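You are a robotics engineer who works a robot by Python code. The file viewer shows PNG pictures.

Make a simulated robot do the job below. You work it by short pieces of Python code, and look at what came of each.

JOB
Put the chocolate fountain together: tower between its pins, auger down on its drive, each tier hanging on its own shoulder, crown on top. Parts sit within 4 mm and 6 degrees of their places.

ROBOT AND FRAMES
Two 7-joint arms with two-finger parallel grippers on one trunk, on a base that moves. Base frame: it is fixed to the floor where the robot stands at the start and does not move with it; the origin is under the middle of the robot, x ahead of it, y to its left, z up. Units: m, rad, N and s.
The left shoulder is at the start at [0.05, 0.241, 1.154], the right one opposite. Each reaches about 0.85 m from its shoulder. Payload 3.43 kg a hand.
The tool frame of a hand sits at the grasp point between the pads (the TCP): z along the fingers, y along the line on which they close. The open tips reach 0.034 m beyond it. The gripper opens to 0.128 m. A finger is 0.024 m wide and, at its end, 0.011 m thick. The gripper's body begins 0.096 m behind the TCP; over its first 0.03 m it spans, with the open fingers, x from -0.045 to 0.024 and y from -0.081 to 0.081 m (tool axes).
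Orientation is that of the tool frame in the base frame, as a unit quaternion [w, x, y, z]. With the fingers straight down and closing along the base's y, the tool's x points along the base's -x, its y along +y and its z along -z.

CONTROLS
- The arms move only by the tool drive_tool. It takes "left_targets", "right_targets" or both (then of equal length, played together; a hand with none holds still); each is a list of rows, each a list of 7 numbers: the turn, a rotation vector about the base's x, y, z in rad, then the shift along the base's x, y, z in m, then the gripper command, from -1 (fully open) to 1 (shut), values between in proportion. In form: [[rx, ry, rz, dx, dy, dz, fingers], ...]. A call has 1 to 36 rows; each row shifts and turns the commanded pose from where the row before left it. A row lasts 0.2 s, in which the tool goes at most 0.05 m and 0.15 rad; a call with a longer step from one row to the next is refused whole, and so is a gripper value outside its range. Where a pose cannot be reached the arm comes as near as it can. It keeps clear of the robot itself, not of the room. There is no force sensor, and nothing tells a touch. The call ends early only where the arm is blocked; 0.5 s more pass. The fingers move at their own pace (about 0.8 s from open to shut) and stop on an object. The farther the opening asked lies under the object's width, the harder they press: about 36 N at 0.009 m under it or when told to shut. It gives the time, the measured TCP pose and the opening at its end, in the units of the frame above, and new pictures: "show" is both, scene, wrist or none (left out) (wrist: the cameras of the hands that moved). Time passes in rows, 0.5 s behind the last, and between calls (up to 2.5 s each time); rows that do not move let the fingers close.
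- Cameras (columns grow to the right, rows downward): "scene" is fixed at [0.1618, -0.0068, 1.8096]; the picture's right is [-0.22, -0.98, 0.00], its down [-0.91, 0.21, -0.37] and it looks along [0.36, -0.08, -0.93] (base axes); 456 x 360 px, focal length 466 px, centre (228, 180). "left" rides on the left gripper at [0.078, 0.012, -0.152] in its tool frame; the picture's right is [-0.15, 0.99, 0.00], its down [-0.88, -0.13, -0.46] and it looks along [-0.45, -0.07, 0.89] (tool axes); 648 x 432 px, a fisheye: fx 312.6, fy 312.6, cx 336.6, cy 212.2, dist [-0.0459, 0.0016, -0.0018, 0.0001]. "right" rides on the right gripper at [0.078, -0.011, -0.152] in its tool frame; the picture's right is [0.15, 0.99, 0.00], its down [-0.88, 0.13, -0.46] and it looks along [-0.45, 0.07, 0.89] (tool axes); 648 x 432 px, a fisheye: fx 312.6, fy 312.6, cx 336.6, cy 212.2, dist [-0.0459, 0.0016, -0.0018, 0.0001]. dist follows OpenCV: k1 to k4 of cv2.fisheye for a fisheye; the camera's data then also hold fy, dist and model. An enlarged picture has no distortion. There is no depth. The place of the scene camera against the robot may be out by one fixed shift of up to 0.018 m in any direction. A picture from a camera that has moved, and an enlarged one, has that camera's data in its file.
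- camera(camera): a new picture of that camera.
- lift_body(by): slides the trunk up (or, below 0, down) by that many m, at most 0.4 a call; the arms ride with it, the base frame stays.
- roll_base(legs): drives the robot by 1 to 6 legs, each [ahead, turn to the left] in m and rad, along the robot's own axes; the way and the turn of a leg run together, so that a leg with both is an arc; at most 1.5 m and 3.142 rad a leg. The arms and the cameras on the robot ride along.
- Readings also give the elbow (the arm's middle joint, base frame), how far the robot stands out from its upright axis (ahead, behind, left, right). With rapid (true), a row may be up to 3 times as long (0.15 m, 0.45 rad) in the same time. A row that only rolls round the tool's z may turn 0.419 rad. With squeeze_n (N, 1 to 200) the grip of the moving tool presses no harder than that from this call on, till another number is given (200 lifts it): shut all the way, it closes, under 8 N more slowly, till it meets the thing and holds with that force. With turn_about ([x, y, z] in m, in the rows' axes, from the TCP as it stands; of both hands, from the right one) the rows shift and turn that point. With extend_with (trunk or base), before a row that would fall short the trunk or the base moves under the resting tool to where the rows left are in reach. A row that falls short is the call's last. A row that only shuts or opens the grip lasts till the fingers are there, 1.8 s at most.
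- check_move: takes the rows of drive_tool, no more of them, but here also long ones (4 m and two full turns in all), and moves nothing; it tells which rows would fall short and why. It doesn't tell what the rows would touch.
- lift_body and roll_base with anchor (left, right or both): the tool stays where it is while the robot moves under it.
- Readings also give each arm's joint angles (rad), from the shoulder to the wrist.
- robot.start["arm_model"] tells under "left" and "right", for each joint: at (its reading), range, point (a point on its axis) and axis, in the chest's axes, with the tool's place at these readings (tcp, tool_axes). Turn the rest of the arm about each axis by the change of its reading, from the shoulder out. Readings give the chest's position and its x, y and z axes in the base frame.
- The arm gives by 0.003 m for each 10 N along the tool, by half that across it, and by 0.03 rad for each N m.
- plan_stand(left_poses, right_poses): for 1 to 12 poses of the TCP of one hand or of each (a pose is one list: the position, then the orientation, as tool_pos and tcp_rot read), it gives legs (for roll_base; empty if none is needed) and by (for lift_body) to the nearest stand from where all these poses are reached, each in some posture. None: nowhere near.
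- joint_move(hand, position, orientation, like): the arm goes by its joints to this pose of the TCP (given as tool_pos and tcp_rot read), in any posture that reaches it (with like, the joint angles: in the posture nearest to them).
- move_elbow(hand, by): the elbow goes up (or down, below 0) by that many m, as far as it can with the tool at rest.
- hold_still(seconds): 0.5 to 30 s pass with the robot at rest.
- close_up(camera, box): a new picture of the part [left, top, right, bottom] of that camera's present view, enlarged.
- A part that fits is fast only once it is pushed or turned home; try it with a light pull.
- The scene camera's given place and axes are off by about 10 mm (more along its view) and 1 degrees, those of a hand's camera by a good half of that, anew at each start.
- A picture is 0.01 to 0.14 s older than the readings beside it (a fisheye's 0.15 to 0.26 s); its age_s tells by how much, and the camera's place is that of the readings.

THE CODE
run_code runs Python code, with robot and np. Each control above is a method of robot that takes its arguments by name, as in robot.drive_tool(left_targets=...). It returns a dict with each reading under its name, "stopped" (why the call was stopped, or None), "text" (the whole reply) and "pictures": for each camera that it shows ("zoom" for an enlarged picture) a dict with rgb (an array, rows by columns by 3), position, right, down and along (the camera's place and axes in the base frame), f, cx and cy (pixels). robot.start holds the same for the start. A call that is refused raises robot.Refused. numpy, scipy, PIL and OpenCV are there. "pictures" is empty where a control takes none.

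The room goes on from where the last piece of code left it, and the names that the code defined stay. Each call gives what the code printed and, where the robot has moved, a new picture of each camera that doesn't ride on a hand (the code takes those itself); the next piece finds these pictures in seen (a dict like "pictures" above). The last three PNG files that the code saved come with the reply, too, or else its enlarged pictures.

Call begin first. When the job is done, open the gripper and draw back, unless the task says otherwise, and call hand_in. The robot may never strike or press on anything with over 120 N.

Request:
begin()

```text
The code runs in /workdir/runs/start0.
time_s: 0.0
left_tool_pos: [0.4401, -0.0152, 1.1144]
left_tcp_rot: [0.0, -0.001, 1.0, 0.0]
left_opening: 0.1279
left_joint angles: [2.126, 0.112, -1.702, 1.321, -1.021, 1.648, -1.946]
left_elbow: [0.3173, 0.255, 1.3135]
right_tool_pos: [0.2785, -0.3411, 1.0765]
right_tcp_rot: [0.0, 0.0, 1.0, 0.0]
right_opening: 0.1281
right_joint angles: [1.861, 1.438, -1.234, 2.262, -1.11, 2.011, -2.206]
right_elbow: [0.1051, -0.5438, 1.178]
trunk travel left (down, up): [-0.325, 0.076]
robot x, y, heading: [-0.0004, -0.0024, -0.003]
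stands out: [0.485, 0.28, 0.318, 0.61]
chest position: [-0.0009, 0.0005, 1.1537]
chest axes: [[1.0, 0.0, 0.0], [0.0, 1.0, 0.0], [0.0, 0.0, 1.0]]
at 0 s; pictures: scene
```

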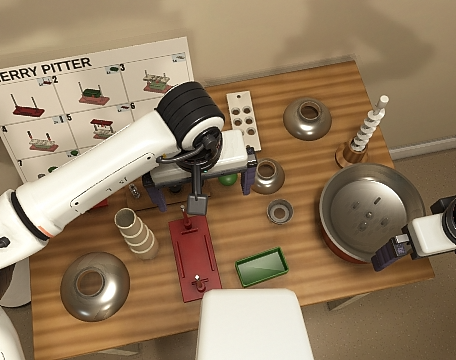

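```python
from PIL import Image
import json
print(robot.start.keys())
print(robot.start['arm_model'])
def save(p,name,s=1):
    im=Image.fromarray(np.asarray(p['rgb']).astype(np.uint8))
    if s!=1: im=im.resize((int(im.width*s),int(im.height*s)),Image.LANCZOS)
    im.save(name)
r=robot.close_up(camera='scene',box=[0,0,456,360])
print(r['text']); p=r['pictures']['zoom']; print({k:(v if k!='rgb' else v.shape) for k,v in p.items()})
save(p,'a.png')
r=robot.camera(camera='left');p=r['pictures']['left']; print({k:(v if k!='rgb' else v.shape) for k,v in p.items()}); save(p,'b.png',1.5)
r=robot.camera(camera='right');p=r['pictures']['right']; save(p,'c.png',1.5)
```

```text
dict_keys(['stopped', 'text', 'time_s', 'left_tool_pos', 'left_tcp_rot', 'left_opening', 'left_joint angles', 'left_elbow', 'right_tool_pos', 'right_tcp_rot', 'right_opening', 'right_joint angles', 'right_elbow', 'trunk travel left (down, up)', 'robot x, y, heading', 'stands out', 'chest position', 'chest axes', 'pictures', 'arm_model'])
{'left': {'at': [2.12668, 0.11188, -1.70222, 1.32191, -1.02067, 1.64811, -1.94552], 'range': [[-1.15192, 2.96706], [-0.40143, 2.56563], [-2.56563, 2.56563], [0.03491, 2.51327], [-2.86234, 2.86234], [-2.00713, 2.00713], [-3.00197, 3.00197]], 'point': [[0.05, 0.1768, 0.0], [0.05, 0.2412, 0.0], [0.1285, 0.2515, 0.0488], [0.3149, 0.2561, 0.1615], [0.3656, 0.1741, 0.1794], [0.4403, -0.0151, 0.1953], [0.4403, -0.0151, 0.1403]], 'axis': [[0.0, -1.0, 0.0], [-0.5277, 0.0, 0.8494], [-0.8441, -0.1117, -0.5244], [0.5107, 0.1302, -0.8498], [-0.3661, 0.9273, -0.0779], [0.9301, 0.3672, 0.0], [-0.0002, 0.0005, 1.0]], 'slides': [False, False, False, False, False, False, False], 'tcp': [0.4404, -0.0152, -0.0407], 'tool_axes': [[-1.0, -0.0013, -0.0002], [-0.0013, 1.0, -0.0005], [0.0002, -0.0005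, -1.0]]}, 'right': {'at': [1.86122, 1.43745, -1.23447, 2.26142, -1.1102, 2.00992, -2.20592], 'range': [[-1.15192, 2.96706], [-0.40143, 2.56563], [-2.56563, 2.56563], [0.03491, 2.51327], [-2.86234, 2.86234], [-2.00713, 2.00713], [-3.00197, 3.00197]], 'point': [[0.05, -0.1767, 0.0], [0.05, -0.2411, 0.0], [0.0618, -0.3333, 0.0035], [0.1055, -0.5459, 0.0235], [0.1693, -0.4897, 0.0724], [0.2788, -0.3411, 0.1593], [0.2788, -0.3411, 0.1043]], 'axis': [[0.0, -1.0, 0.0], [0.2864, 0.0, -0.9581], [0.1274, -0.9911, 0.0381], [-0.5837, -0.0439, 0.8108], [0.537, 0.7281, 0.426], [-0.805, 0.5932, 0.0008], [-0.0001, 0.0012, -1.0]], 'slides': [False, False, False, False, False, False, False], 'tcp': [0.2788, -0.3408, -0.0767], 'tool_axes': [[-1.0, 0.0, 0.0001], [0.0, 1.0, 0.0012], [-0.0001, 0.0012, -1.0]]}}
1.00 times; it has an f, cx and cy of its own
{'position': array([ 0.1618, -0.0068,  1.8096]), 'right': array([-0.2212, -0.9752,  0.    ]), 'down': array([-0.9075,  0.2059, -0.3662]), 'along': array([ 0.3571, -0.081 , -0.9305]), 'f': 465.6, 'cx': 228.0, 'cy': 180.0, 'age_s': 0.119, 'rgb': (360, 456, 3)}
{'position': array([ 0.3634, -0.0037,  1.2642]), 'right': array([1.455e-01, 9.893e-01, 6.000e-04]), 'down': array([ 0.8803, -0.1297,  0.4563]), 'along': array([ 0.4515, -0.0659, -0.8899]), 'f': 312.6, 'cx': 336.6, 'cy': 212.2, 'fy': 312.6, 'dist': array([-0.0459,  0.0016, -0.0018,  0.0001]), 'model': 'fisheye', 'age_s': 0.225, 'rgb': (432, 648, 3)}
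at 0 s; pictures: a.png, b.png, c.png
```

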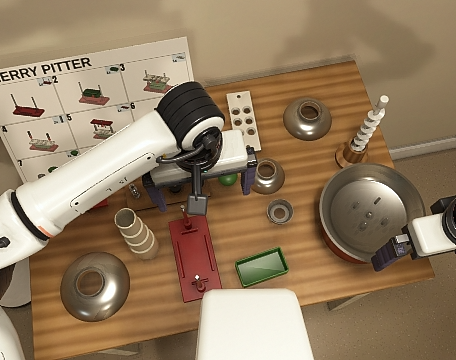

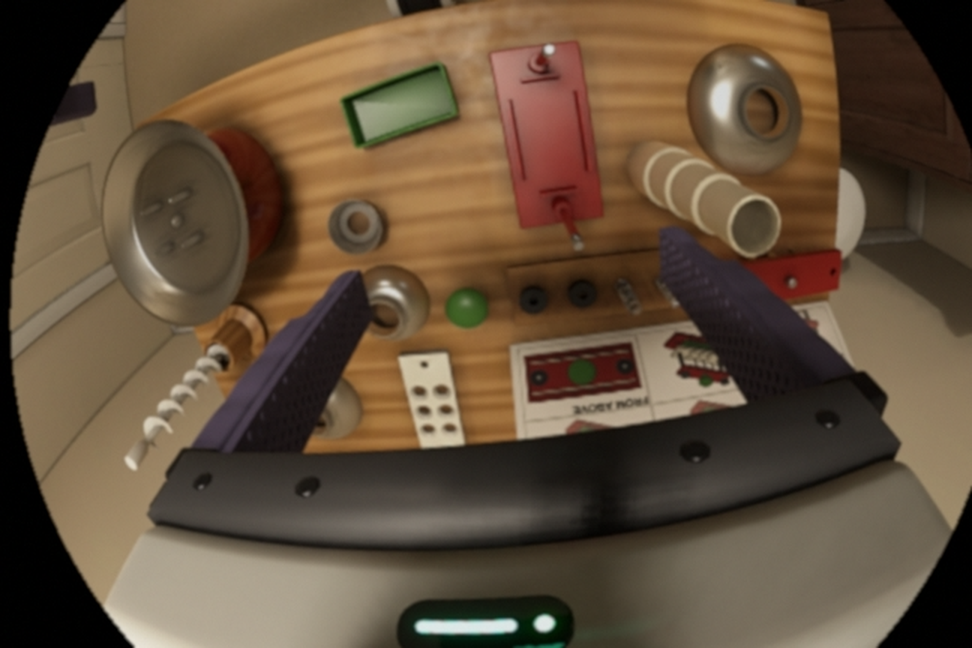

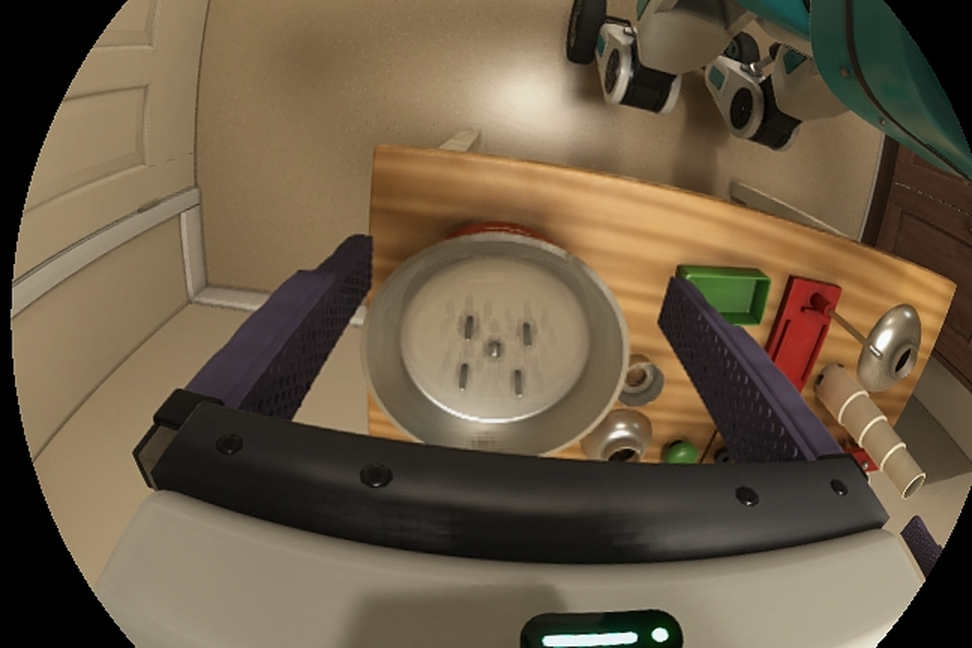

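```python
def zoom(cam,box,name=None):
    r=robot.close_up(camera=cam,box=box); p=r['pictures']['zoom']
    if name: save(p,name, 2 if p['rgb'].shape[1]<500 else 1.5)
    return p
p=zoom('scene',[300,130,456,280],'a.png');print(p['rgb'].shape,p['f'],p['cx'],p['cy'])
p=zoom('scene',[240,80,400,240],'b.png')
p=zoom('scene',[50,195,200,335],'c.png')
```

```text
(360, 456, 3) 1117.4 -91.2 120.0
at 0 s; pictures: a.png, b.png, c.png
```

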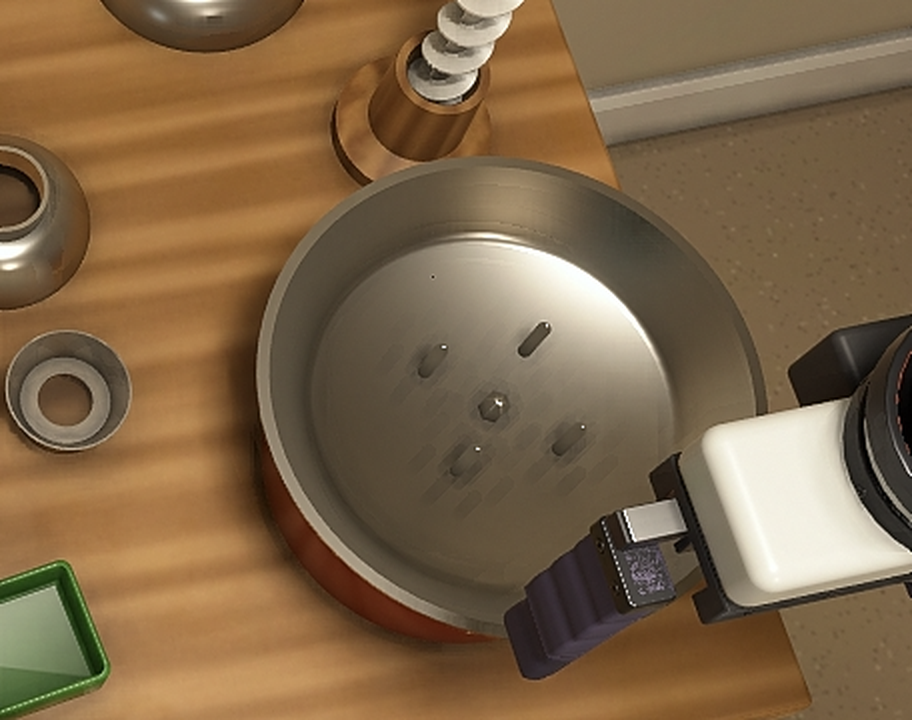

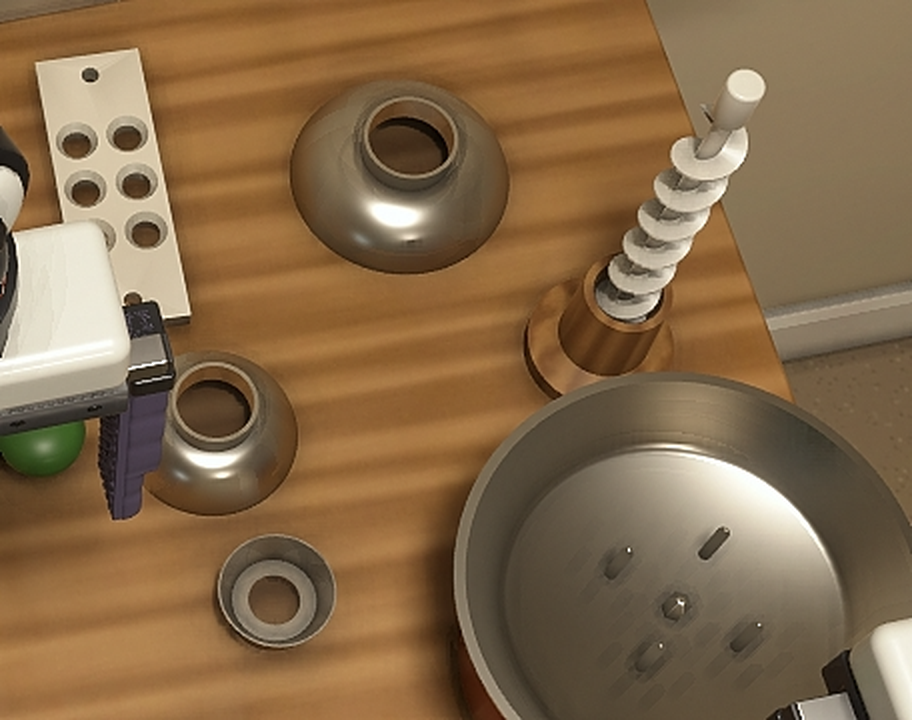

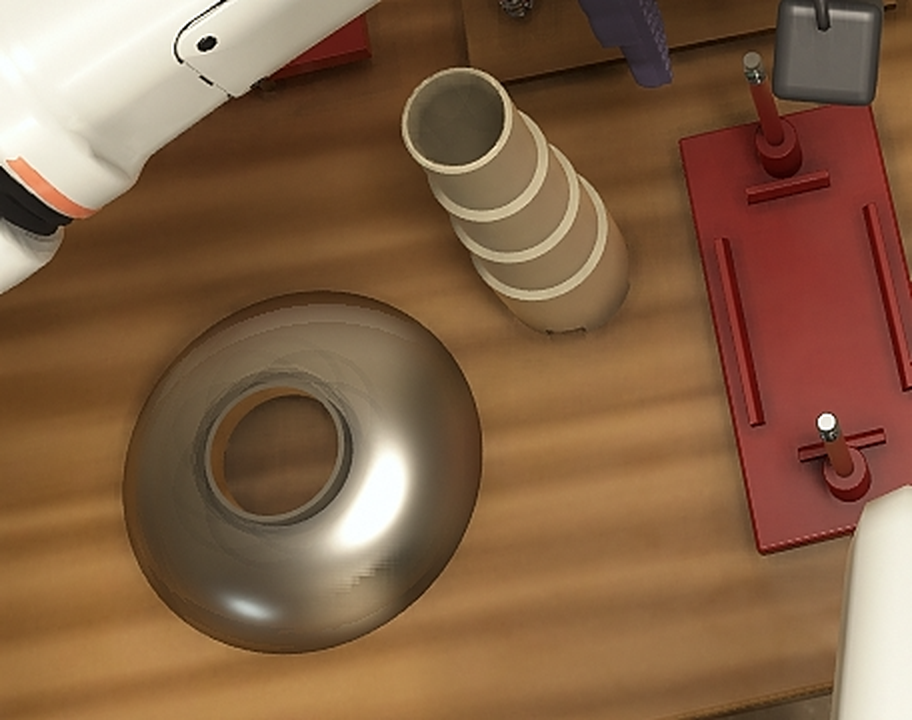

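```python
import cv2
from scipy.spatial.transform import Rotation as Rot
np.set_printoptions(precision=4,suppress=True,linewidth=150)
def Rm(p): return np.stack([p['right'],p['down'],p['along']],1)
def ray(p,u,v):
    if p.get('model')=='fisheye':
        x=(u-p['cx'])/p['f'];y=(v-p['cy'])/p['fy']; td=np.hypot(x,y); k=p['dist']; t=td
        for i in range(20): t=td/(1+k[0]*t**2+k[1]*t**4+k[2]*t**6+k[3]*t**8)
        s=np.sin(t)/max(td,1e-9); d=np.array([x*s,y*s,np.cos(t)])
    else:
        d=np.array([(u-p['cx'])/p['f'],(v-p['cy'])/p.get('fy',p['f']),1.]); d/=np.linalg.norm(d)
    return np.array(p['position'],float),Rm(p)@d
def proj(p,X):
    X=np.atleast_2d(X); c=(X-p['position'])@Rm(p)
    if p.get('model')=='fisheye':
        r=np.hypot(c[:,0],c[:,1]); t=np.arctan2(r,c[:,2]);k=p['dist']; td=t*(1+k[0]*t**2+k[1]*t**4+k[2]*t**6+k[3]*t**8)
        return np.stack([p['cx']+p['f']*td*c[:,0]/np.maximum(r,1e-9),p['cy']+p['fy']*td*c[:,1]/np.maximum(r,1e-9)],1)
    return np.stack([p['cx']+p['f']*c[:,0]/c[:,2],p['cy']+p.get('fy',p['f'])*c[:,1]/c[:,2]],1)
def tri(*rays):
    A=np.zeros((3,3));b=np.zeros(3)
    for o,d in rays:
        M=np.eye(3)-np.outer(d,d);A+=M;b+=M@o
    X=np.linalg.solve(A,b)
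    return X,[round(float(np.linalg.norm(np.cross(X-o,d))),4) for o,d in rays]
def onz(p,u,v,z):
    o,d=ray(p,u,v); return o+d*(z-o[2])/d[2]
S0=robot.camera(camera='scene')['pictures']['scene']
L0=robot.camera(camera='left')['pictures']['left']
R0=robot.camera(camera='right')['pictures']['right']
print('drive',tri(ray(S0,369.5,214),ray(R0,494/1.5,349/1.5),ray(L0,177/1.5,221/1.5)))
print('ball',tri(ray(S0,228,178),ray(R0,680/1.5,455/1.5),ray(L0,467/1.5,307/1.5)))
print('tower top',tri(ray(S0,125,218),ray(R0,913/1.5,484/1.5),ray(L0,755/1.5,225/1.5)))
print('crown',tri(ray(S0,280,211),ray(L0,357/1.5,226/1.5)))
print('auger top',tri(ray(S0,385,98),ray(L0,133/1.5,463/1.5)))
print('big tier top',tri(ray(S0,88.5,282),ray(R0,903/1.5,362/1.5),ray(L0,764/1.5,112/1.5)))
print('red corner',tri(ray(S0,184,302),ray(R0,840/1.5,283/1.5),ray(L0,579/1.5,42/1.5)))
print('table corner',tri(ray(S0,437,279),ray(R0,377/1.5,146/1.5)))
```

```text
drive (array([ 0.3873, -0.3397,  0.9023]), [0.0172, 0.0079, 0.0109])
ball (array([ 0.5524, -0.0827,  0.8356]), [0.0153, 0.0024, 0.0147])
tower top (array([0.4348, 0.1207, 1.0335]), [0.0065, 0.0033, 0.009])
crown (array([ 0.4849, -0.2143,  0.6952]), [0.0057, 0.0057])
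auger top (array([ 0.5651, -0.3989,  1.044 ]), [0.0117, 0.0117])
big tier top (array([0.3816, 0.2425, 0.8459]), [0.0071, 0.0016, 0.0085])
red corner (array([0.3059, 0.066 , 0.8117]), [0.0122, 0.0023, 0.0119])
table corner (array([ 0.2298, -0.4294,  0.9235]), [0.0119, 0.0119])
at 0 s; pictures: none, as the robot has not moved
```

```python
ST=dict(robot.start)
GR={'left':-1.0,'right':-1.0}
def upd(r):
    for k,v in r.items():
        if k not in('pictures','text'): ST[k]=v
    return r
def q2R(q): return Rot.from_quat([q[1],q[2],q[3],q[0]]).as_matrix()
def R2q(R):
    q=Rot.from_matrix(R).as_quat(); return [float(q[3]),float(q[0]),float(q[1]),float(q[2])]
def pose(h): return np.array(ST[h+'_tool_pos'],float),q2R(ST[h+'_tcp_rot'])
RD=np.array([[-1,0,0],[0,1,0],[0,0,-1.]])
def rz(a): return Rot.from_euler('z',a,degrees=True).as_matrix()
def ry(a): return Rot.from_euler('y',a,degrees=True).as_matrix()
def rx(a): return Rot.from_euler('x',a,degrees=True).as_matrix()
def mkrows(p0,R0_,p1,R1,g,step=0.03,astep=0.1):
    dp=np.array(p1)-p0; rv=Rot.from_matrix(R1@R0_.T).as_rotvec()
    n=max(1,int(np.ceil(max(np.linalg.norm(dp)/step,np.linalg.norm(rv)/astep))))
    return [[*map(float,rv/n),*map(float,dp/n),float(g)] for i in range(n)]
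def status(h):
    p,R=pose(h); print(h,'t',ST['time_s'],'pos',p,'z',R[:,2],'y',R[:,1],'open',ST[h+'_opening'],'q',np.array(ST[h+'_joint angles']),'elb',ST[h+'_elbow'],'stopped',ST.get('stopped'))
def drive(h,rows,**kw):
    r=None
    for i in range(0,len(rows),36):
        r=upd(robot.drive_tool(**{h+'_targets':rows[i:i+36]},**kw))
        if r['stopped']: print('STOPPED',r['stopped']); break
    return r
def move(h,p=None,R=None,g=None,step=0.03,astep=0.1,d=None,quiet=False,**kw):
    p0,R0_=pose(h)
    if d is not None: p=p0+np.array(d)
    if p is None: p=p0
    if R is None: R=R0_
    if g is not None: GR[h]=g
    r=drive(h,mkrows(p0,R0_,p,R,GR[h],step,astep),**kw)
    if not quiet: status(h)
    return r
def check(h,wps):
    p0,R0_=pose(h); rows=[]
    for p,R in wps:
        rows.append([*map(float,Rot.from_matrix(R@R0_.T).as_rotvec()),*map(float,np.array(p)-p0),GR[h]]); p0,R0_=np.array(p),R
    r=robot.check_move(**{h+'_targets':rows}); print(r['text']); return r
r=move('left',d=[0,0,0.08]); print(r['text'])
check('left',[([0.33,0.42,1.2],RD)])
```

```text
left t 1.1 pos [ 0.4395 -0.0141  1.1934] z [ 0.  0. -1.] y [-0.002  1.     0.   ] open 0.1279 q [ 2.218  0.042 -1.627  1.089 -0.972  1.836 -2.03 ] elb [0.3001, 0.2327, 1.3404] stopped None
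time_s: 1.1
left_tool_pos: [0.4395, -0.0141, 1.1934]
left_tcp_rot: [0.0, -0.001, 1.0, 0.0]
left_opening: 0.1279
left_joint angles: [2.218, 0.042, -1.627, 1.089, -0.972, 1.836, -2.03]
left_elbow: [0.3001, 0.2327, 1.3404]
right_tool_pos: [0.2786, -0.3409, 1.0765]
right_tcp_rot: [0.0, 0.0, 1.0, 0.0]
right_opening: 0.1281
right_joint angles: [1.861, 1.436, -1.234, 2.262, -1.11, 2.011, -2.206]
right_elbow: [0.1051, -0.5438, 1.178]
left joints allow a turn about the tool's z of: [1.047, -5.411]
trunk travel left (down, up): [-0.325, 0.076]
robot x, y, heading: [-0.0004, -0.0024, -0.003]
stands out: [0.486, 0.28, 0.297, 0.61]
chest position: [-0.0008, 0.0006, 1.1537]
chest axes: [[1.0, 0.0, -0.0001], [0.0, 1.0, -0.0001], [0.0001, 0.0001, 1.0]]
left hand would fall short: row 1 (row 1: joint 1, 6 at its end (1 is at the shoulder); short by 0.014 m and 0.0 rad; another posture of the arm reaches the last pose; with extend_with the robot looks for a place from which the rows are in reach)
at 1 s; pictures: scene
```

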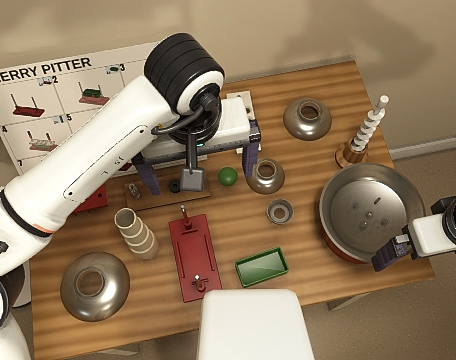

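```python
VIEWS={'left':[], 'right':[]}
def snap(h,name=None,s=1.5,keep=True):
    r=robot.camera(camera=h); p=r['pictures'][h]; p=dict(p); p['tp'],p['tR']=pose(h); p['hand']=h
    if keep: VIEWS[h].append(p)
    if name: save(p,name,s)
    return p
snap('left')
move('left',[0.42,0.15,1.18],RD); snap('left','a.png')
move('left',[0.40,0.30,1.16],RD); snap('left','b.png')
check('left',[([0.36,0.48,1.15],RD)])
```

```text
left t 2.8 pos [0.4205 0.1493 1.1807] z [ 0.002 -0.002 -1.   ] y [-0.002  1.    -0.002] open 0.1279 q [ 2.239  0.562 -1.644  1.555 -0.998  1.852 -2.086] elb [0.2655, 0.3917, 1.3222] stopped None
left t 4.4 pos [0.3999 0.2996 1.1591] z [ 0.002 -0.002 -1.   ] y [-0.002  1.    -0.002] open 0.1279 q [ 2.309  0.972 -1.751  1.719 -1.084  1.93  -2.342] elb [0.1935, 0.4872, 1.2794] stopped None
every row is in reach
at 4 s; pictures: scene, a.png, b.png
```

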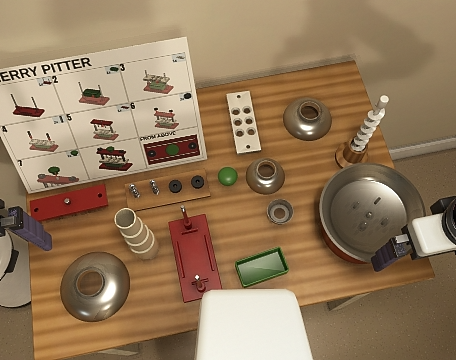

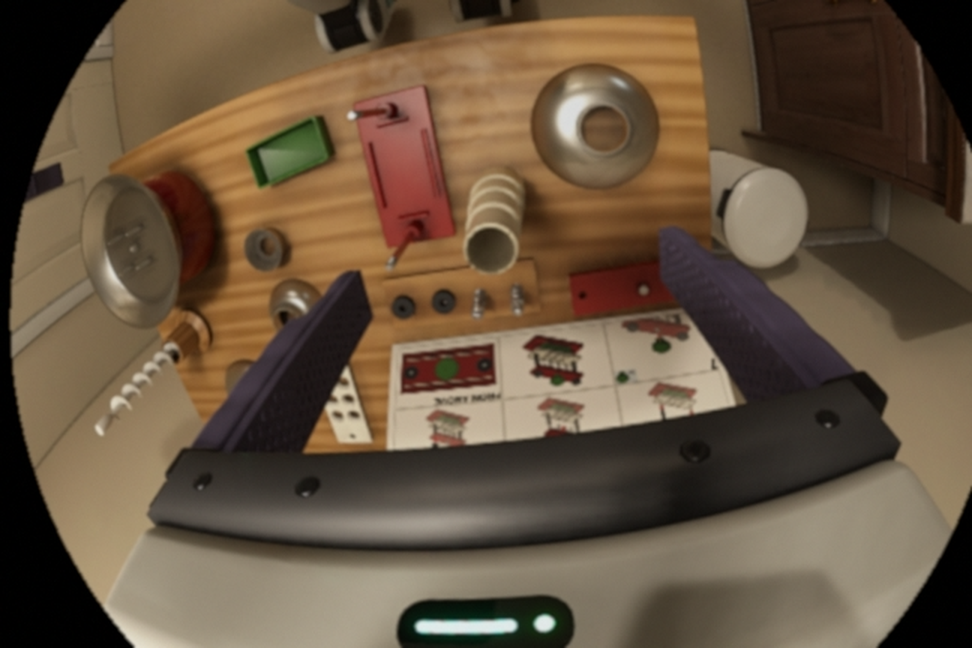

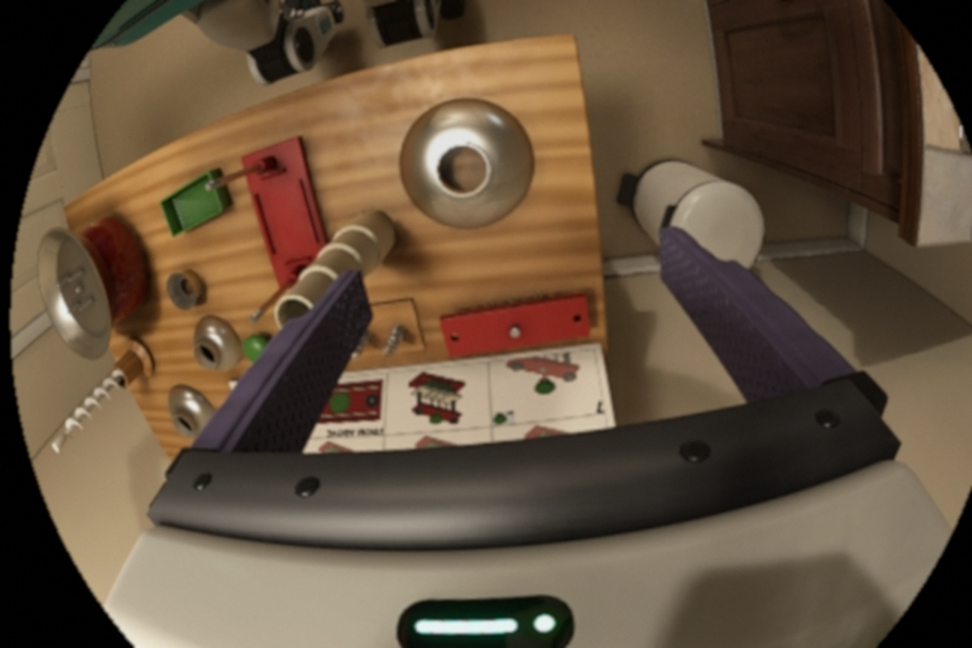

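```python
move('left',[0.36,0.48,1.15],RD); snap('left')
snap('right')
check('right',[([0.32,-0.34,1.10],RD),([0.42,-0.30,1.14],RD),([0.45,-0.15,1.14],RD),([0.42,0.0,1.15],RD),([0.42,0.0,1.15],rz(40)@ry(-20)@RD),([0.42,-0.15,1.15],rz(-30)@ry(-20)@RD)])
move('right',[0.33,-0.34,1.09],RD); snap('right')
move('right',[0.42,-0.30,1.14],RD); snap('right','a.png')
move('right',[0.47,-0.15,1.12],RD); snap('right','b.png')
```

```text
left t 6.2 pos [0.3598 0.4791 1.1488] z [-0.004  0.002 -1.   ] y [0.01   0.9999 0.002 ] open 0.1279 q [ 2.827  1.258 -2.342  1.59  -1.232  2.018 -2.883] elb [0.0959, 0.532, 1.2515] stopped None
every row is in reach
right t 7.0 pos [ 0.3289 -0.3402  1.0891] z [-0.002  0.002 -1.   ] y [0.002 1.    0.002] open 0.1281 q [ 1.929  1.295 -1.346  2.07  -1.178  2.014 -2.265] elb [0.1457, -0.5354, 1.1907] stopped None
right t 8.2 pos [ 0.4203 -0.2986  1.1414] z [-0.002  0.    -1.   ] y [ 0.002  1.    -0.   ] open 0.1281 q [ 2.065  0.951 -1.508  1.674 -1.21   1.995 -2.33 ] elb [0.2232, -0.4813, 1.2487] stopped None
right t 9.9 pos [ 0.47  -0.149  1.119] z [ 0.    -0.004 -1.   ] y [ 0.     1.    -0.004] open 0.1281 q [ 2.087  0.532 -1.67   1.487 -1.14   1.773 -2.166] elb [0.2909, -0.3836, 1.2877] stopped None
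at 10 s; pictures: scene, a.png, b.png
```

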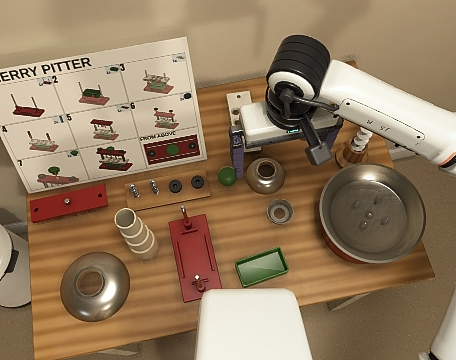

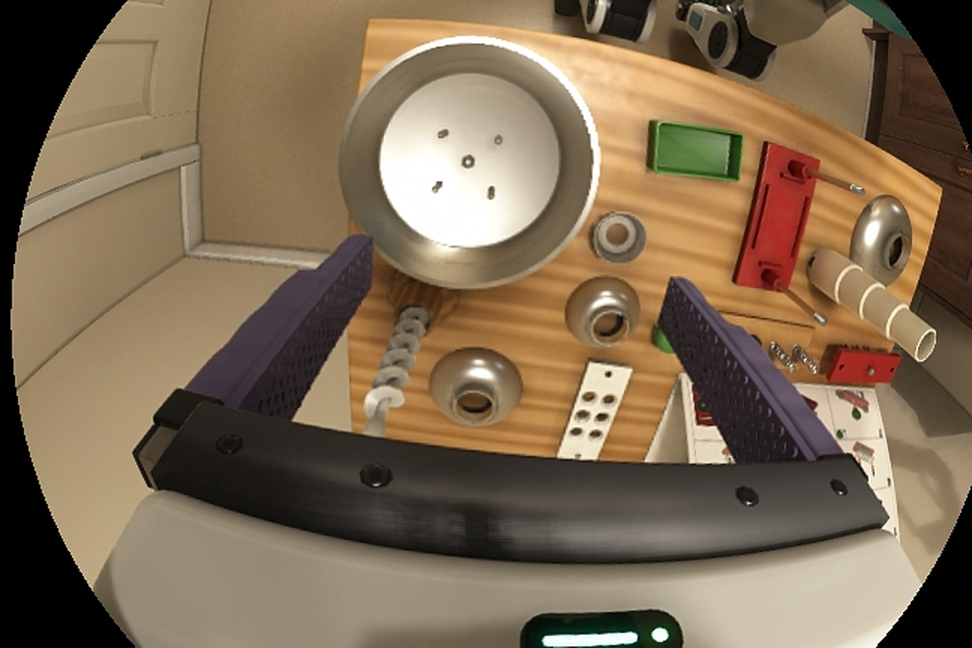

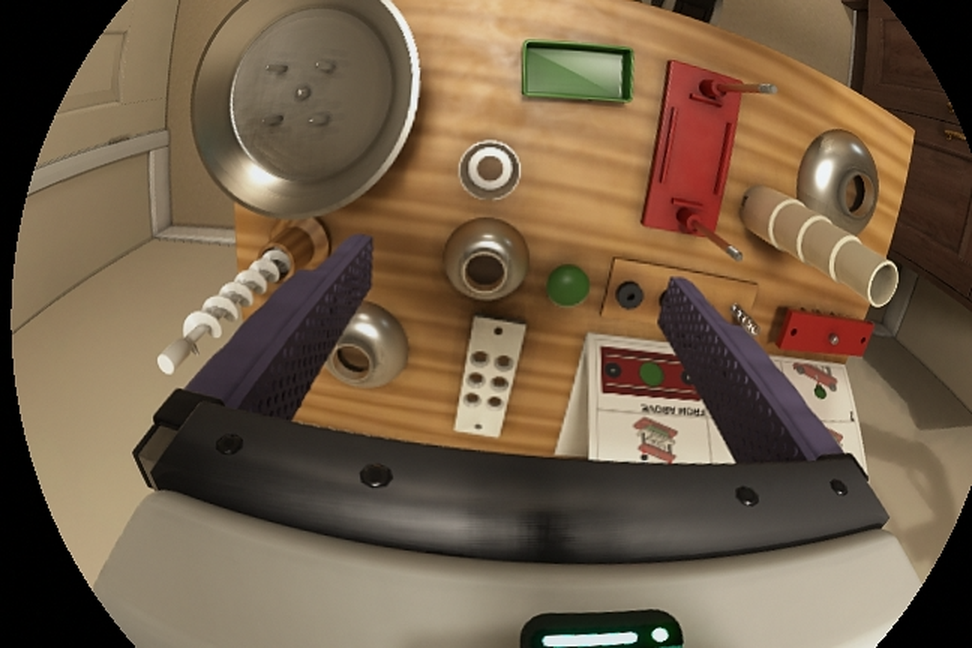

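```python
P=[([0.44,-0.12,1.10],rz(45)@RD),([0.40,-0.10,1.12],rz(80)@ry(-15)@RD),([0.38,-0.12,1.10],rz(30)@ry(-25)@RD),([0.40,-0.15,1.08],rz(-30)@ry(-15)@RD),([0.45,-0.15,1.06],rz(-60)@RD),([0.45,-0.15,1.04],ry(15)@RD),([0.42,-0.15,1.05],rx(20)@RD),([0.42,-0.15,1.08],rx(-15)@RD),([0.42,-0.15,1.0],RD)]
check('right',P[:5]); 
for p,R in P:
    r=move('right',p,R); snap('right')
    if r['stopped']: break
def sheet(ps,name,cols=3,s=0.7):
    ims=[Image.fromarray(np.asarray(p['rgb'] if isinstance(p,dict) else p).astype(np.uint8)) for p in ps]
    w,h=int(ims[0].width*s),int(ims[0].height*s); rows=(len(ims)+cols-1)//cols
    S=Image.new('RGB',(w*cols,h*rows))
    for i,im in enumerate(ims): S.paste(im.resize((w,h),Image.LANCZOS),((i%cols)*w,(i//cols)*h))
    S.save(name)
sheet(VIEWS['right'][-9:],'a.png')
```

```text
right hand would fall short: row 2 (row 2: joint 6, 7 at its end (1 is at the shoulder); short by 0.013 m and 0.209 rad; another posture of the arm reaches the last pose; with extend_with the robot looks for a place from which the rows are in reach)
right t 11.8 pos [ 0.4438 -0.1211  1.1007] z [ 0.0032  0.0078 -1.    ] y [-0.7075  0.7067  0.0032] open 0.1281 q [ 2.002  0.532 -1.566  1.634 -1.182  1.758 -2.789] elb [0.3025, -0.3806, 1.2699] stopped None
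right t 13.5 pos [ 0.409  -0.1061  1.114 ] z [ 0.0531  0.1808 -0.9821] y [-0.9407  0.3389  0.0115] open 0.1281 q [ 1.557  0.518 -0.918  1.833 -1.412  2.004 -3.005] elb [0.3282, -0.3769, 1.1661] stopped None
right t 15.5 pos [ 0.3794 -0.1189  1.0994] z [ 0.3687  0.2147 -0.9044] y [-0.5028  0.8644  0.0002] open 0.1281 q [ 1.689  0.78  -1.079  2.262 -1.499  1.707 -2.176] elb [0.2793, -0.4476, 1.1952] stopped None
right t 18.1 pos [ 0.4007 -0.1496  1.0794] z [ 0.2213 -0.1238 -0.9673] y [0.5054 0.8628 0.0051] open 0.1281 q [ 2.002  0.646 -1.538  2.037 -1.372  1.759 -1.225] elb [0.2852, -0.4085, 1.2703] stopped None
right t 19.8 pos [ 0.4492 -0.1505  1.0604] z [-0.0007  0.0027 -1.    ] y [0.866  0.5    0.0007] open 0.1281 q [ 1.922  0.625 -1.593  1.702 -1.262  1.712 -1.   ] elb [0.2986, -0.4071, 1.2477] stopped None
right t 22.3 pos [ 0.4509 -0.1508  1.0404] z [-0.2538 -0.0028 -0.9672] y [-0.0062  1.     -0.0012] open 0.1281 q [ 1.847  0.522 -1.641  1.456 -1.129  1.819 -2.176] elb [0.3179, -0.3795, 1.2356] stopped None
right t 23.8 pos [ 0.418  -0.1499  1.0502] z [-0.0036  0.3389 -0.9408] y [0.0027 0.9408 0.3389] open 0.1281 q [ 1.805  0.901 -1.496  1.904 -1.168  1.468 -2.101] elb [0.2502, -0.4745, 1.2107] stopped None
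right t 25.7 pos [ 0.4224 -0.1494  1.081 ] z [ 0.     -0.2558 -0.9667] y [ 0.      0.9667 -0.2558] open 0.1281 q [ 2.079  0.471 -1.735  1.721 -1.206  1.824 -1.939] elb [0.301, -0.3656, 1.2973] stopped None
right t 26.8 pos [ 0.4196 -0.1501  0.9988] z [ 0.004  0.004 -1.   ] y [-0.002  1.     0.004] open 0.1281 q [ 1.969  0.675 -1.792  1.894 -1.269  1.501 -1.969] elb [0.2853, -0.4219, 1.2485] stopped None
at 27 s; pictures: scene, a.png
```

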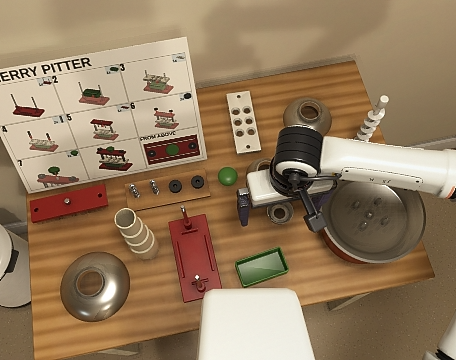

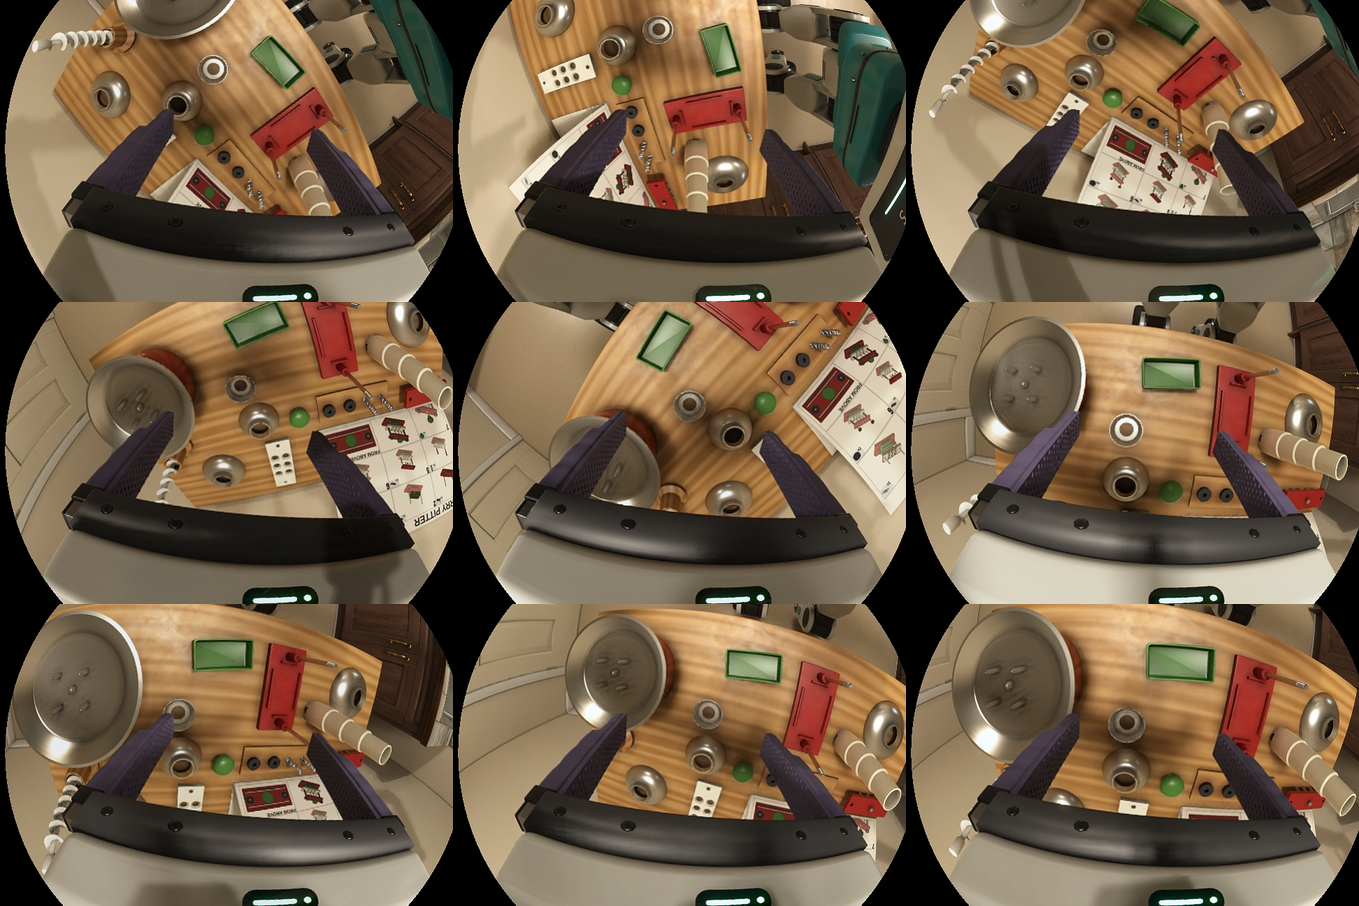

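```python
from scipy.optimize import least_squares
from scipy.sparse import lil_matrix
def gmask(h):
    m=np.full((432,648),255,np.uint8)
    if h=='right':
        poly=np.array([[0,648],[0,470],[120,440],[150,385],[185,375],[290,262],[355,222],[385,232],[380,300],[310,415],[500,440],[725,450],[650,325],[660,268],[690,268],[770,345],[850,445],[900,490],[972,520],[972,648]])/1.5
    else:
        poly=np.array([[0,648],[0,500],[140,500],[170,440],[280,315],[345,260],[372,265],[382,320],[320,440],[500,428],[730,395],[650,280],[652,220],[690,220],[790,295],[860,362],[900,390],[972,480],[972,648]])/1.5
    cv2.fillPoly(m,[poly.astype(np.int32)],0)
    yy,xx=np.mgrid[:432,:648]; m[np.hypot(xx-336.6,yy-212.2)>315]=0
    return m
def ortho(p,z,x0=0.2,x1=0.85,y0=-0.5,y1=0.4,res=0.001,mask=None):
    xs=np.arange(x1,x0,-res); ys=np.arange(y1,y0,-res)
    X,Y=np.meshgrid(xs,ys,indexing='ij'); Pts=np.stack([X.ravel(),Y.ravel(),np.full(X.size,z)],1)
    uv=proj(p,Pts).astype(np.float32).reshape(len(xs),len(ys),2)
    im=cv2.remap(np.asarray(p['rgb']).astype(np.uint8),uv[...,0],uv[...,1],cv2.INTER_CUBIC)
    m=None
    if mask is not None: m=cv2.remap(mask,uv[...,0],uv[...,1],cv2.INTER_NEAREST)
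    return im,m,uv
V=VIEWS['right']; mk=gmask('right')
sift=cv2.SIFT_create(contrastThreshold=0.015)
F=[]
for p in V:
    im,m,uv=ortho(p,0.80,mask=mk); g=cv2.cvtColor(im,cv2.COLOR_RGB2GRAY); m=cv2.erode(m,np.ones((9,9),np.uint8))
    kp,de=sift.detectAndCompute(g,m)
    pts=np.array([k.pt for k in kp],np.float32)
    src=cv2.remap(uv,pts[:,0:1].copy(),pts[:,1:2].copy(),cv2.INTER_LINEAR)[:,0,:]
    F.append((pts,de,src,np.array([k.size for k in kp])))
print([len(f[0]) for f in F])
bf=cv2.BFMatcher(); M=[]
for i in range(len(V)):
    for j in range(i+1,len(V)):
        for a,b in bf.knnMatch(F[i][1],F[j][1],k=2):
            if a.distance<0.7*b.distance and np.linalg.norm(F[i][0][a.queryIdx]-F[j][0][a.trainIdx])<40 and F[i][3][a.queryIdx]<15:
                M.append((i,j,F[i][2][a.queryIdx],F[j][2][a.trainIdx]))
print(len(M))
# nominal cam in tool
for p in V[:3]: print(p['tR'].T@(p['position']-p['tp']), (p['tR'].T@Rm(p)).ravel())
sheet([ortho(V[i],0.8,mask=mk)[0] for i in (2,3,5,8)],'a.png',2,0.75)
```

```text
[688, 955, 1520, 1565, 1470, 1527, 1782, 1867, 1475, 1070, 1095, 1299, 996]
3347
[ 0.0781 -0.0139 -0.1522] [ 0.1479 -0.8803 -0.4508  0.989   0.1314  0.0678 -0.0004 -0.4559  0.89  ]
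[ 0.0768 -0.0129 -0.1527] [ 0.1491 -0.8815 -0.4478  0.9888  0.1329  0.0677 -0.0001 -0.4529  0.8915]
[ 0.0766 -0.0129 -0.1525] [ 0.1485 -0.8804 -0.4504  0.9889  0.1324  0.0673  0.0003 -0.4555  0.8903]
at 27 s; pictures: a.png
```

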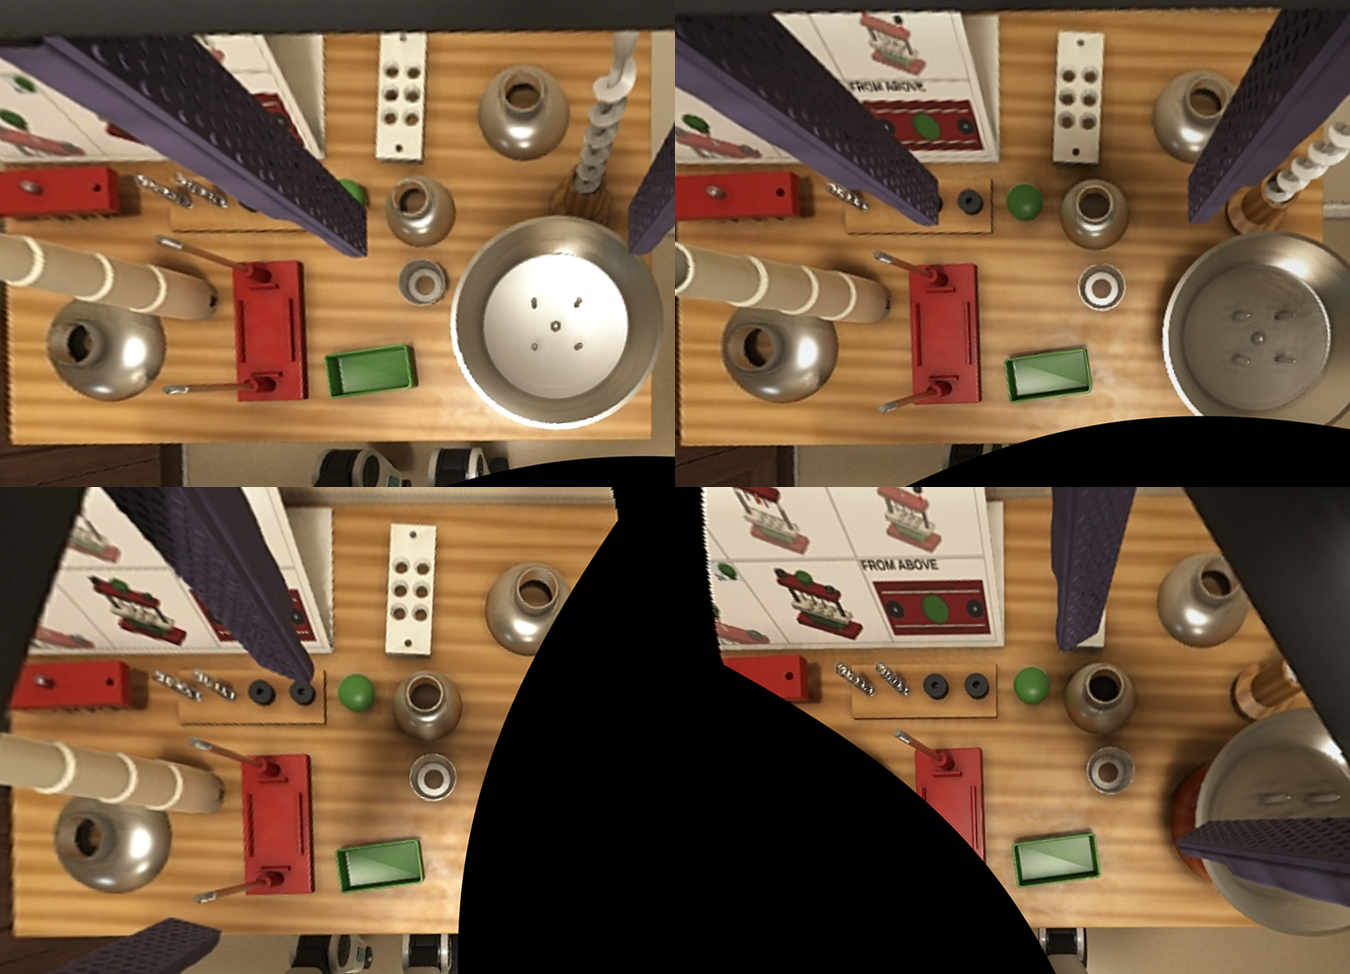

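```python
for p in V: print(p['tR'].T@(p['position']-p['tp']), np.degrees(Rot.from_matrix((p['tR'].T@Rm(p))@(V[1]['tR'].T@Rm(V[1])).T).as_rotvec()))
def camdir(p,uv):
    uv=np.atleast_2d(uv).astype(float)
    if p.get('model')=='fisheye':
        x=(uv[:,0]-p['cx'])/p['f'];y=(uv[:,1]-p['cy'])/p['fy']; td=np.hypot(x,y); k=p['dist']; t=td.copy()
        for i in range(20): t=td/(1+k[0]*t**2+k[1]*t**4+k[2]*t**6+k[3]*t**8)
        s=np.sin(t)/np.maximum(td,1e-9); return np.stack([x*s,y*s,np.cos(t)],1)
    d=np.stack([(uv[:,0]-p['cx'])/p['f'],(uv[:,1]-p['cy'])/p.get('fy',p['f']),np.ones(len(uv))],1); return d/np.linalg.norm(d,axis=1)[:,None]
I=np.array([m[0] for m in M]);J=np.array([m[1] for m in M])
DA=camdir(V[0],np.array([m[2] for m in M]));DB=camdir(V[0],np.array([m[3] for m in M]))
def orth(R):
    U,_,Vt=np.linalg.svd(R); return U@Vt
Tn=np.mean([p['tR'].T@(p['position']-p['tp']) for p in V],0); Rn=orth(np.mean([p['tR'].T@Rm(p) for p in V],0)); print(Tn,Rn)
def poses(x,mode,V,per=None):
    dR=Rot.from_rotvec(x[:3]).as_matrix(); Os=[];Rs=[]
    for k,p in enumerate(V):
        if mode==0: o,R=np.array(p['position']),orth(Rm(p))
        else: o,R=p['tp']+p['tR']@Tn,p['tR']@Rn
        o=o+R@x[3:6];R=R@dR
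        if per is not None: o=o+per[k,3:];R=Rot.from_rotvec(per[k,:3]).as_matrix()@R
        Os.append(o);Rs.append(R)
    return np.array(Os),np.array(Rs)
def epi(Os,Rs):
    a=np.einsum('nij,nj->ni',Rs[I],DA);b=np.einsum('nij,nj->ni',Rs[J],DB);t=Os[J]-Os[I];t=t/np.linalg.norm(t,axis=1)[:,None]
    e=np.einsum('ni,ni->n',np.cross(a,b),t)
    return 312*e/np.sqrt((np.cross(t,a)**2).sum(1)+(np.cross(t,b)**2).sum(1))
for mode in (0,1):
    s=least_squares(lambda x:epi(*poses(x,mode,V)),np.zeros(6),loss='cauchy',f_scale=0.5,x_scale=0.01)
    print(mode,np.degrees(s.x[:3]),s.x[3:],np.median(abs(s.fun)),np.median(abs(epi(*poses(np.zeros(6),mode,V)))))
```

```text
[ 0.0781 -0.0139 -0.1522] [-0.0435 -0.1858  0.0712]
[ 0.0768 -0.0129 -0.1527] [ 0.  0. -0.]
[ 0.0766 -0.0129 -0.1525] [ 0.0037 -0.1631  0.0364]
[ 0.0774 -0.0143 -0.1532] [-0.1621 -0.0997  0.1774]
[ 0.0816 -0.0116 -0.1517] [ 0.1427 -0.1278  0.0338]
[ 0.0792 -0.0101 -0.1525] [ 0.1431 -0.2037  0.2272]
[ 0.0786 -0.0134 -0.1532] [-0.0447 -0.2456  0.1922]
[ 0.0782 -0.0125 -0.1532] [ 0.0222 -0.0857  0.1868]
[ 0.0756 -0.0135 -0.1522] [ 0.1019 -0.2589  0.0256]
[ 0.0777 -0.0126 -0.1534] [ 0.0892 -0.0389  0.1395]
[ 0.0766 -0.0125 -0.1529] [-0.0446 -0.224   0.1736]
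[ 0.079  -0.0128 -0.1514] [-0.0203 -0.0256  0.1335]
[ 0.0772 -0.013  -0.1518] [-0.1083 -0.1216  0.1916]
[ 0.0779 -0.0128 -0.1525] [[ 0.147  -0.8808 -0.4501]
 [ 0.9891  0.131   0.0666]
 [ 0.0003 -0.455   0.8905]]
0 [0.9697 0.6258 0.1521] [-0.0124  0.0098  0.006 ] 1.3043572666751164 1.8697391085071975
1 [ 0.6184  0.6518 -0.2255] [-0.0097  0.0085  0.0042] 1.1573903329724426 1.7106558523005266
at 27 s; pictures: none, as the robot has not moved
```

```python
old=V[-1]
r=upd(robot.hold_still(seconds=1)); status('right'); print(old['tp'])
new=snap('right',keep=False)
print(old['position'],new['position'],old['age_s'],new['age_s'], np.degrees(Rot.from_matrix(orth(Rm(new))@orth(Rm(old)).T).as_rotvec()))
g0=cv2.cvtColor(old['rgb'].astype(np.uint8),cv2.COLOR_RGB2GRAY);g1=cv2.cvtColor(new['rgb'].astype(np.uint8),cv2.COLOR_RGB2GRAY)
c=cv2.goodFeaturesToTrack(g0,200,0.02,8,mask=cv2.erode(mk,np.ones((15,15),np.uint8)))
c1,st,_=cv2.calcOpticalFlowPyrLK(g0,g1,c,None)
d=(c1-c)[:,0]; print(np.median(d,0),np.percentile(abs(d),90,axis=0))
```

```text
right t 27.8 pos [ 0.42   -0.15    0.9985] z [ 0.004  0.002 -1.   ] y [-0.     1.     0.002] open 0.1281 q [ 1.97   0.675 -1.792  1.892 -1.269  1.504 -1.969] elb [0.2853, -0.4219, 1.2485] stopped None
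[ 0.4196 -0.1501  0.9988]
[ 0.3418 -0.1639  1.1502] [ 0.3407 -0.1636  1.1509] 0.219 0.223 [-0.271  -0.0358  0.0108]
[-1.8279 -1.4813] [3.9689 2.2672]
at 28 s; pictures: scene
```

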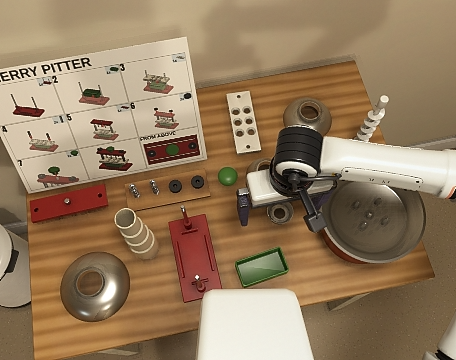

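```python
def look(h,name=None,s=1.5,keep=True,t=1.0):
    upd(robot.hold_still(seconds=t)); return snap(h,name,s,keep)
VIEWS={'left':[], 'right':[]}
look('right')
P=[([0.42,-0.15,1.08],rx(-15)@RD),([0.42,-0.15,1.05],rx(20)@RD),([0.45,-0.15,1.04],ry(15)@RD),([0.45,-0.15,1.06],rz(-60)@RD),([0.40,-0.15,1.08],rz(-30)@ry(-15)@RD),([0.38,-0.12,1.10],rz(30)@ry(-25)@RD),([0.44,-0.12,1.10],rz(50)@RD),([0.42,0.0,1.12],rz(20)@RD),([0.42,0.12,1.14],rz(30)@RD),([0.50,-0.15,1.12],RD),([0.42,-0.30,1.13],RD),([0.36,-0.33,1.05],RD),([0.36,-0.30,1.05],rz(-45)@ry(-15)@RD)]
for p,R in P:
    r=move('right',p,R,quiet=True); look('right')
    if r['stopped']: break
status('right')
sheet(VIEWS['right'][-6:],'a.png')
def match(V,h,z=0.8):
    mk=gmask(h);F=[]
    for p in V:
        im,m,uv=ortho(p,z,mask=mk); g=cv2.cvtColor(im,cv2.COLOR_RGB2GRAY); m=cv2.erode(m,np.ones((9,9),np.uint8))
        kp,de=sift.detectAndCompute(g,m); pts=np.array([k.pt for k in kp],np.float32)
        src=cv2.remap(uv,pts[:,0:1].copy(),pts[:,1:2].copy(),cv2.INTER_LINEAR)[:,0,:]
        F.append((pts,de,src,np.array([k.size for k in kp])))
    M=[]
    for i in range(len(V)):
        for j in range(i+1,len(V)):
            for a,b in bf.knnMatch(F[i][1],F[j][1],k=2):
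                if a.distance<0.7*b.distance and np.linalg.norm(F[i][0][a.queryIdx]-F[j][0][a.trainIdx])<40 and F[i][3][a.queryIdx]<15:
                    M.append((i,j,F[i][2][a.queryIdx],F[j][2][a.trainIdx]))
    return M
V=VIEWS['right'];M=match(V,'right');print(len(M))
I=np.array([m[0] for m in M]);J=np.array([m[1] for m in M])
DA=camdir(V[0],np.array([m[2] for m in M]));DB=camdir(V[0],np.array([m[3] for m in M]))
for p in V: print(p['tR'].T@(p['position']-p['tp']), np.degrees(Rot.from_matrix((p['tR'].T@Rm(p))@(V[1]['tR'].T@Rm(V[1])).T).as_rotvec()))
for mode in (0,1):
    s=least_squares(lambda x:epi(*poses(x,mode,V)),np.zeros(6),loss='cauchy',f_scale=0.5,x_scale=0.01)
    print(mode,np.degrees(s.x[:3]),s.x[3:],np.median(abs(s.fun)),np.median(abs(epi(*poses(np.zeros(6),mode,V)))))
```

```text
right t 64.8 pos [ 0.3594 -0.3011  1.049 ] z [ 0.1812 -0.1844 -0.966 ] y [ 0.7068  0.7074 -0.0025] open 0.1281 q [ 2.34   1.133 -1.946  2.265 -1.372  1.705 -1.299] elb [0.1614, -0.5145, 1.2516] stopped None
3316
[ 0.0787 -0.0131 -0.1528] [-0.0172  0.0758  0.0501]
[ 0.0789 -0.013  -0.1515] [ 0.  0. -0.]
[ 0.0784 -0.0124 -0.1517] [-0.1238  0.0391  0.0408]
[ 0.0768 -0.0107 -0.1528] [-0.06    0.0195 -0.0456]
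[ 0.0766 -0.0142 -0.1527] [-0.1857  0.0669  0.0543]
[ 0.0759 -0.0122 -0.1514] [-0.1258  0.1363 -0.0932]
[ 0.0783 -0.0115 -0.1533] [-0.2426 -0.1496 -0.14  ]
[ 0.0788 -0.0121 -0.1541] [-0.088   0.127  -0.0626]
[ 0.0775 -0.0118 -0.1541] [-0.0834  0.1773  0.1395]
[ 0.0789 -0.0127 -0.1521] [-0.1315  0.0415  0.0587]
[ 0.0767 -0.0131 -0.1523] [-0.1009  0.1251 -0.1019]
[ 0.0793 -0.0142 -0.1532] [-0.0528  0.0527 -0.031 ]
[ 0.0793 -0.0131 -0.1527] [-0.0765  0.1441  0.051 ]
[ 0.0771 -0.0119 -0.1542] [-0.1569  0.105  -0.0293]
0 [ 0.4996 -0.2132  0.5625] [-0.0057  0.0045  0.0019] 0.43881046446448996 0.8462621525907161
1 [ 0.564  -0.0626  0.5934] [-0.0061  0.0051  0.0049] 0.4338749236276994 0.835019977902921
at 65 s; pictures: scene, a.png
```

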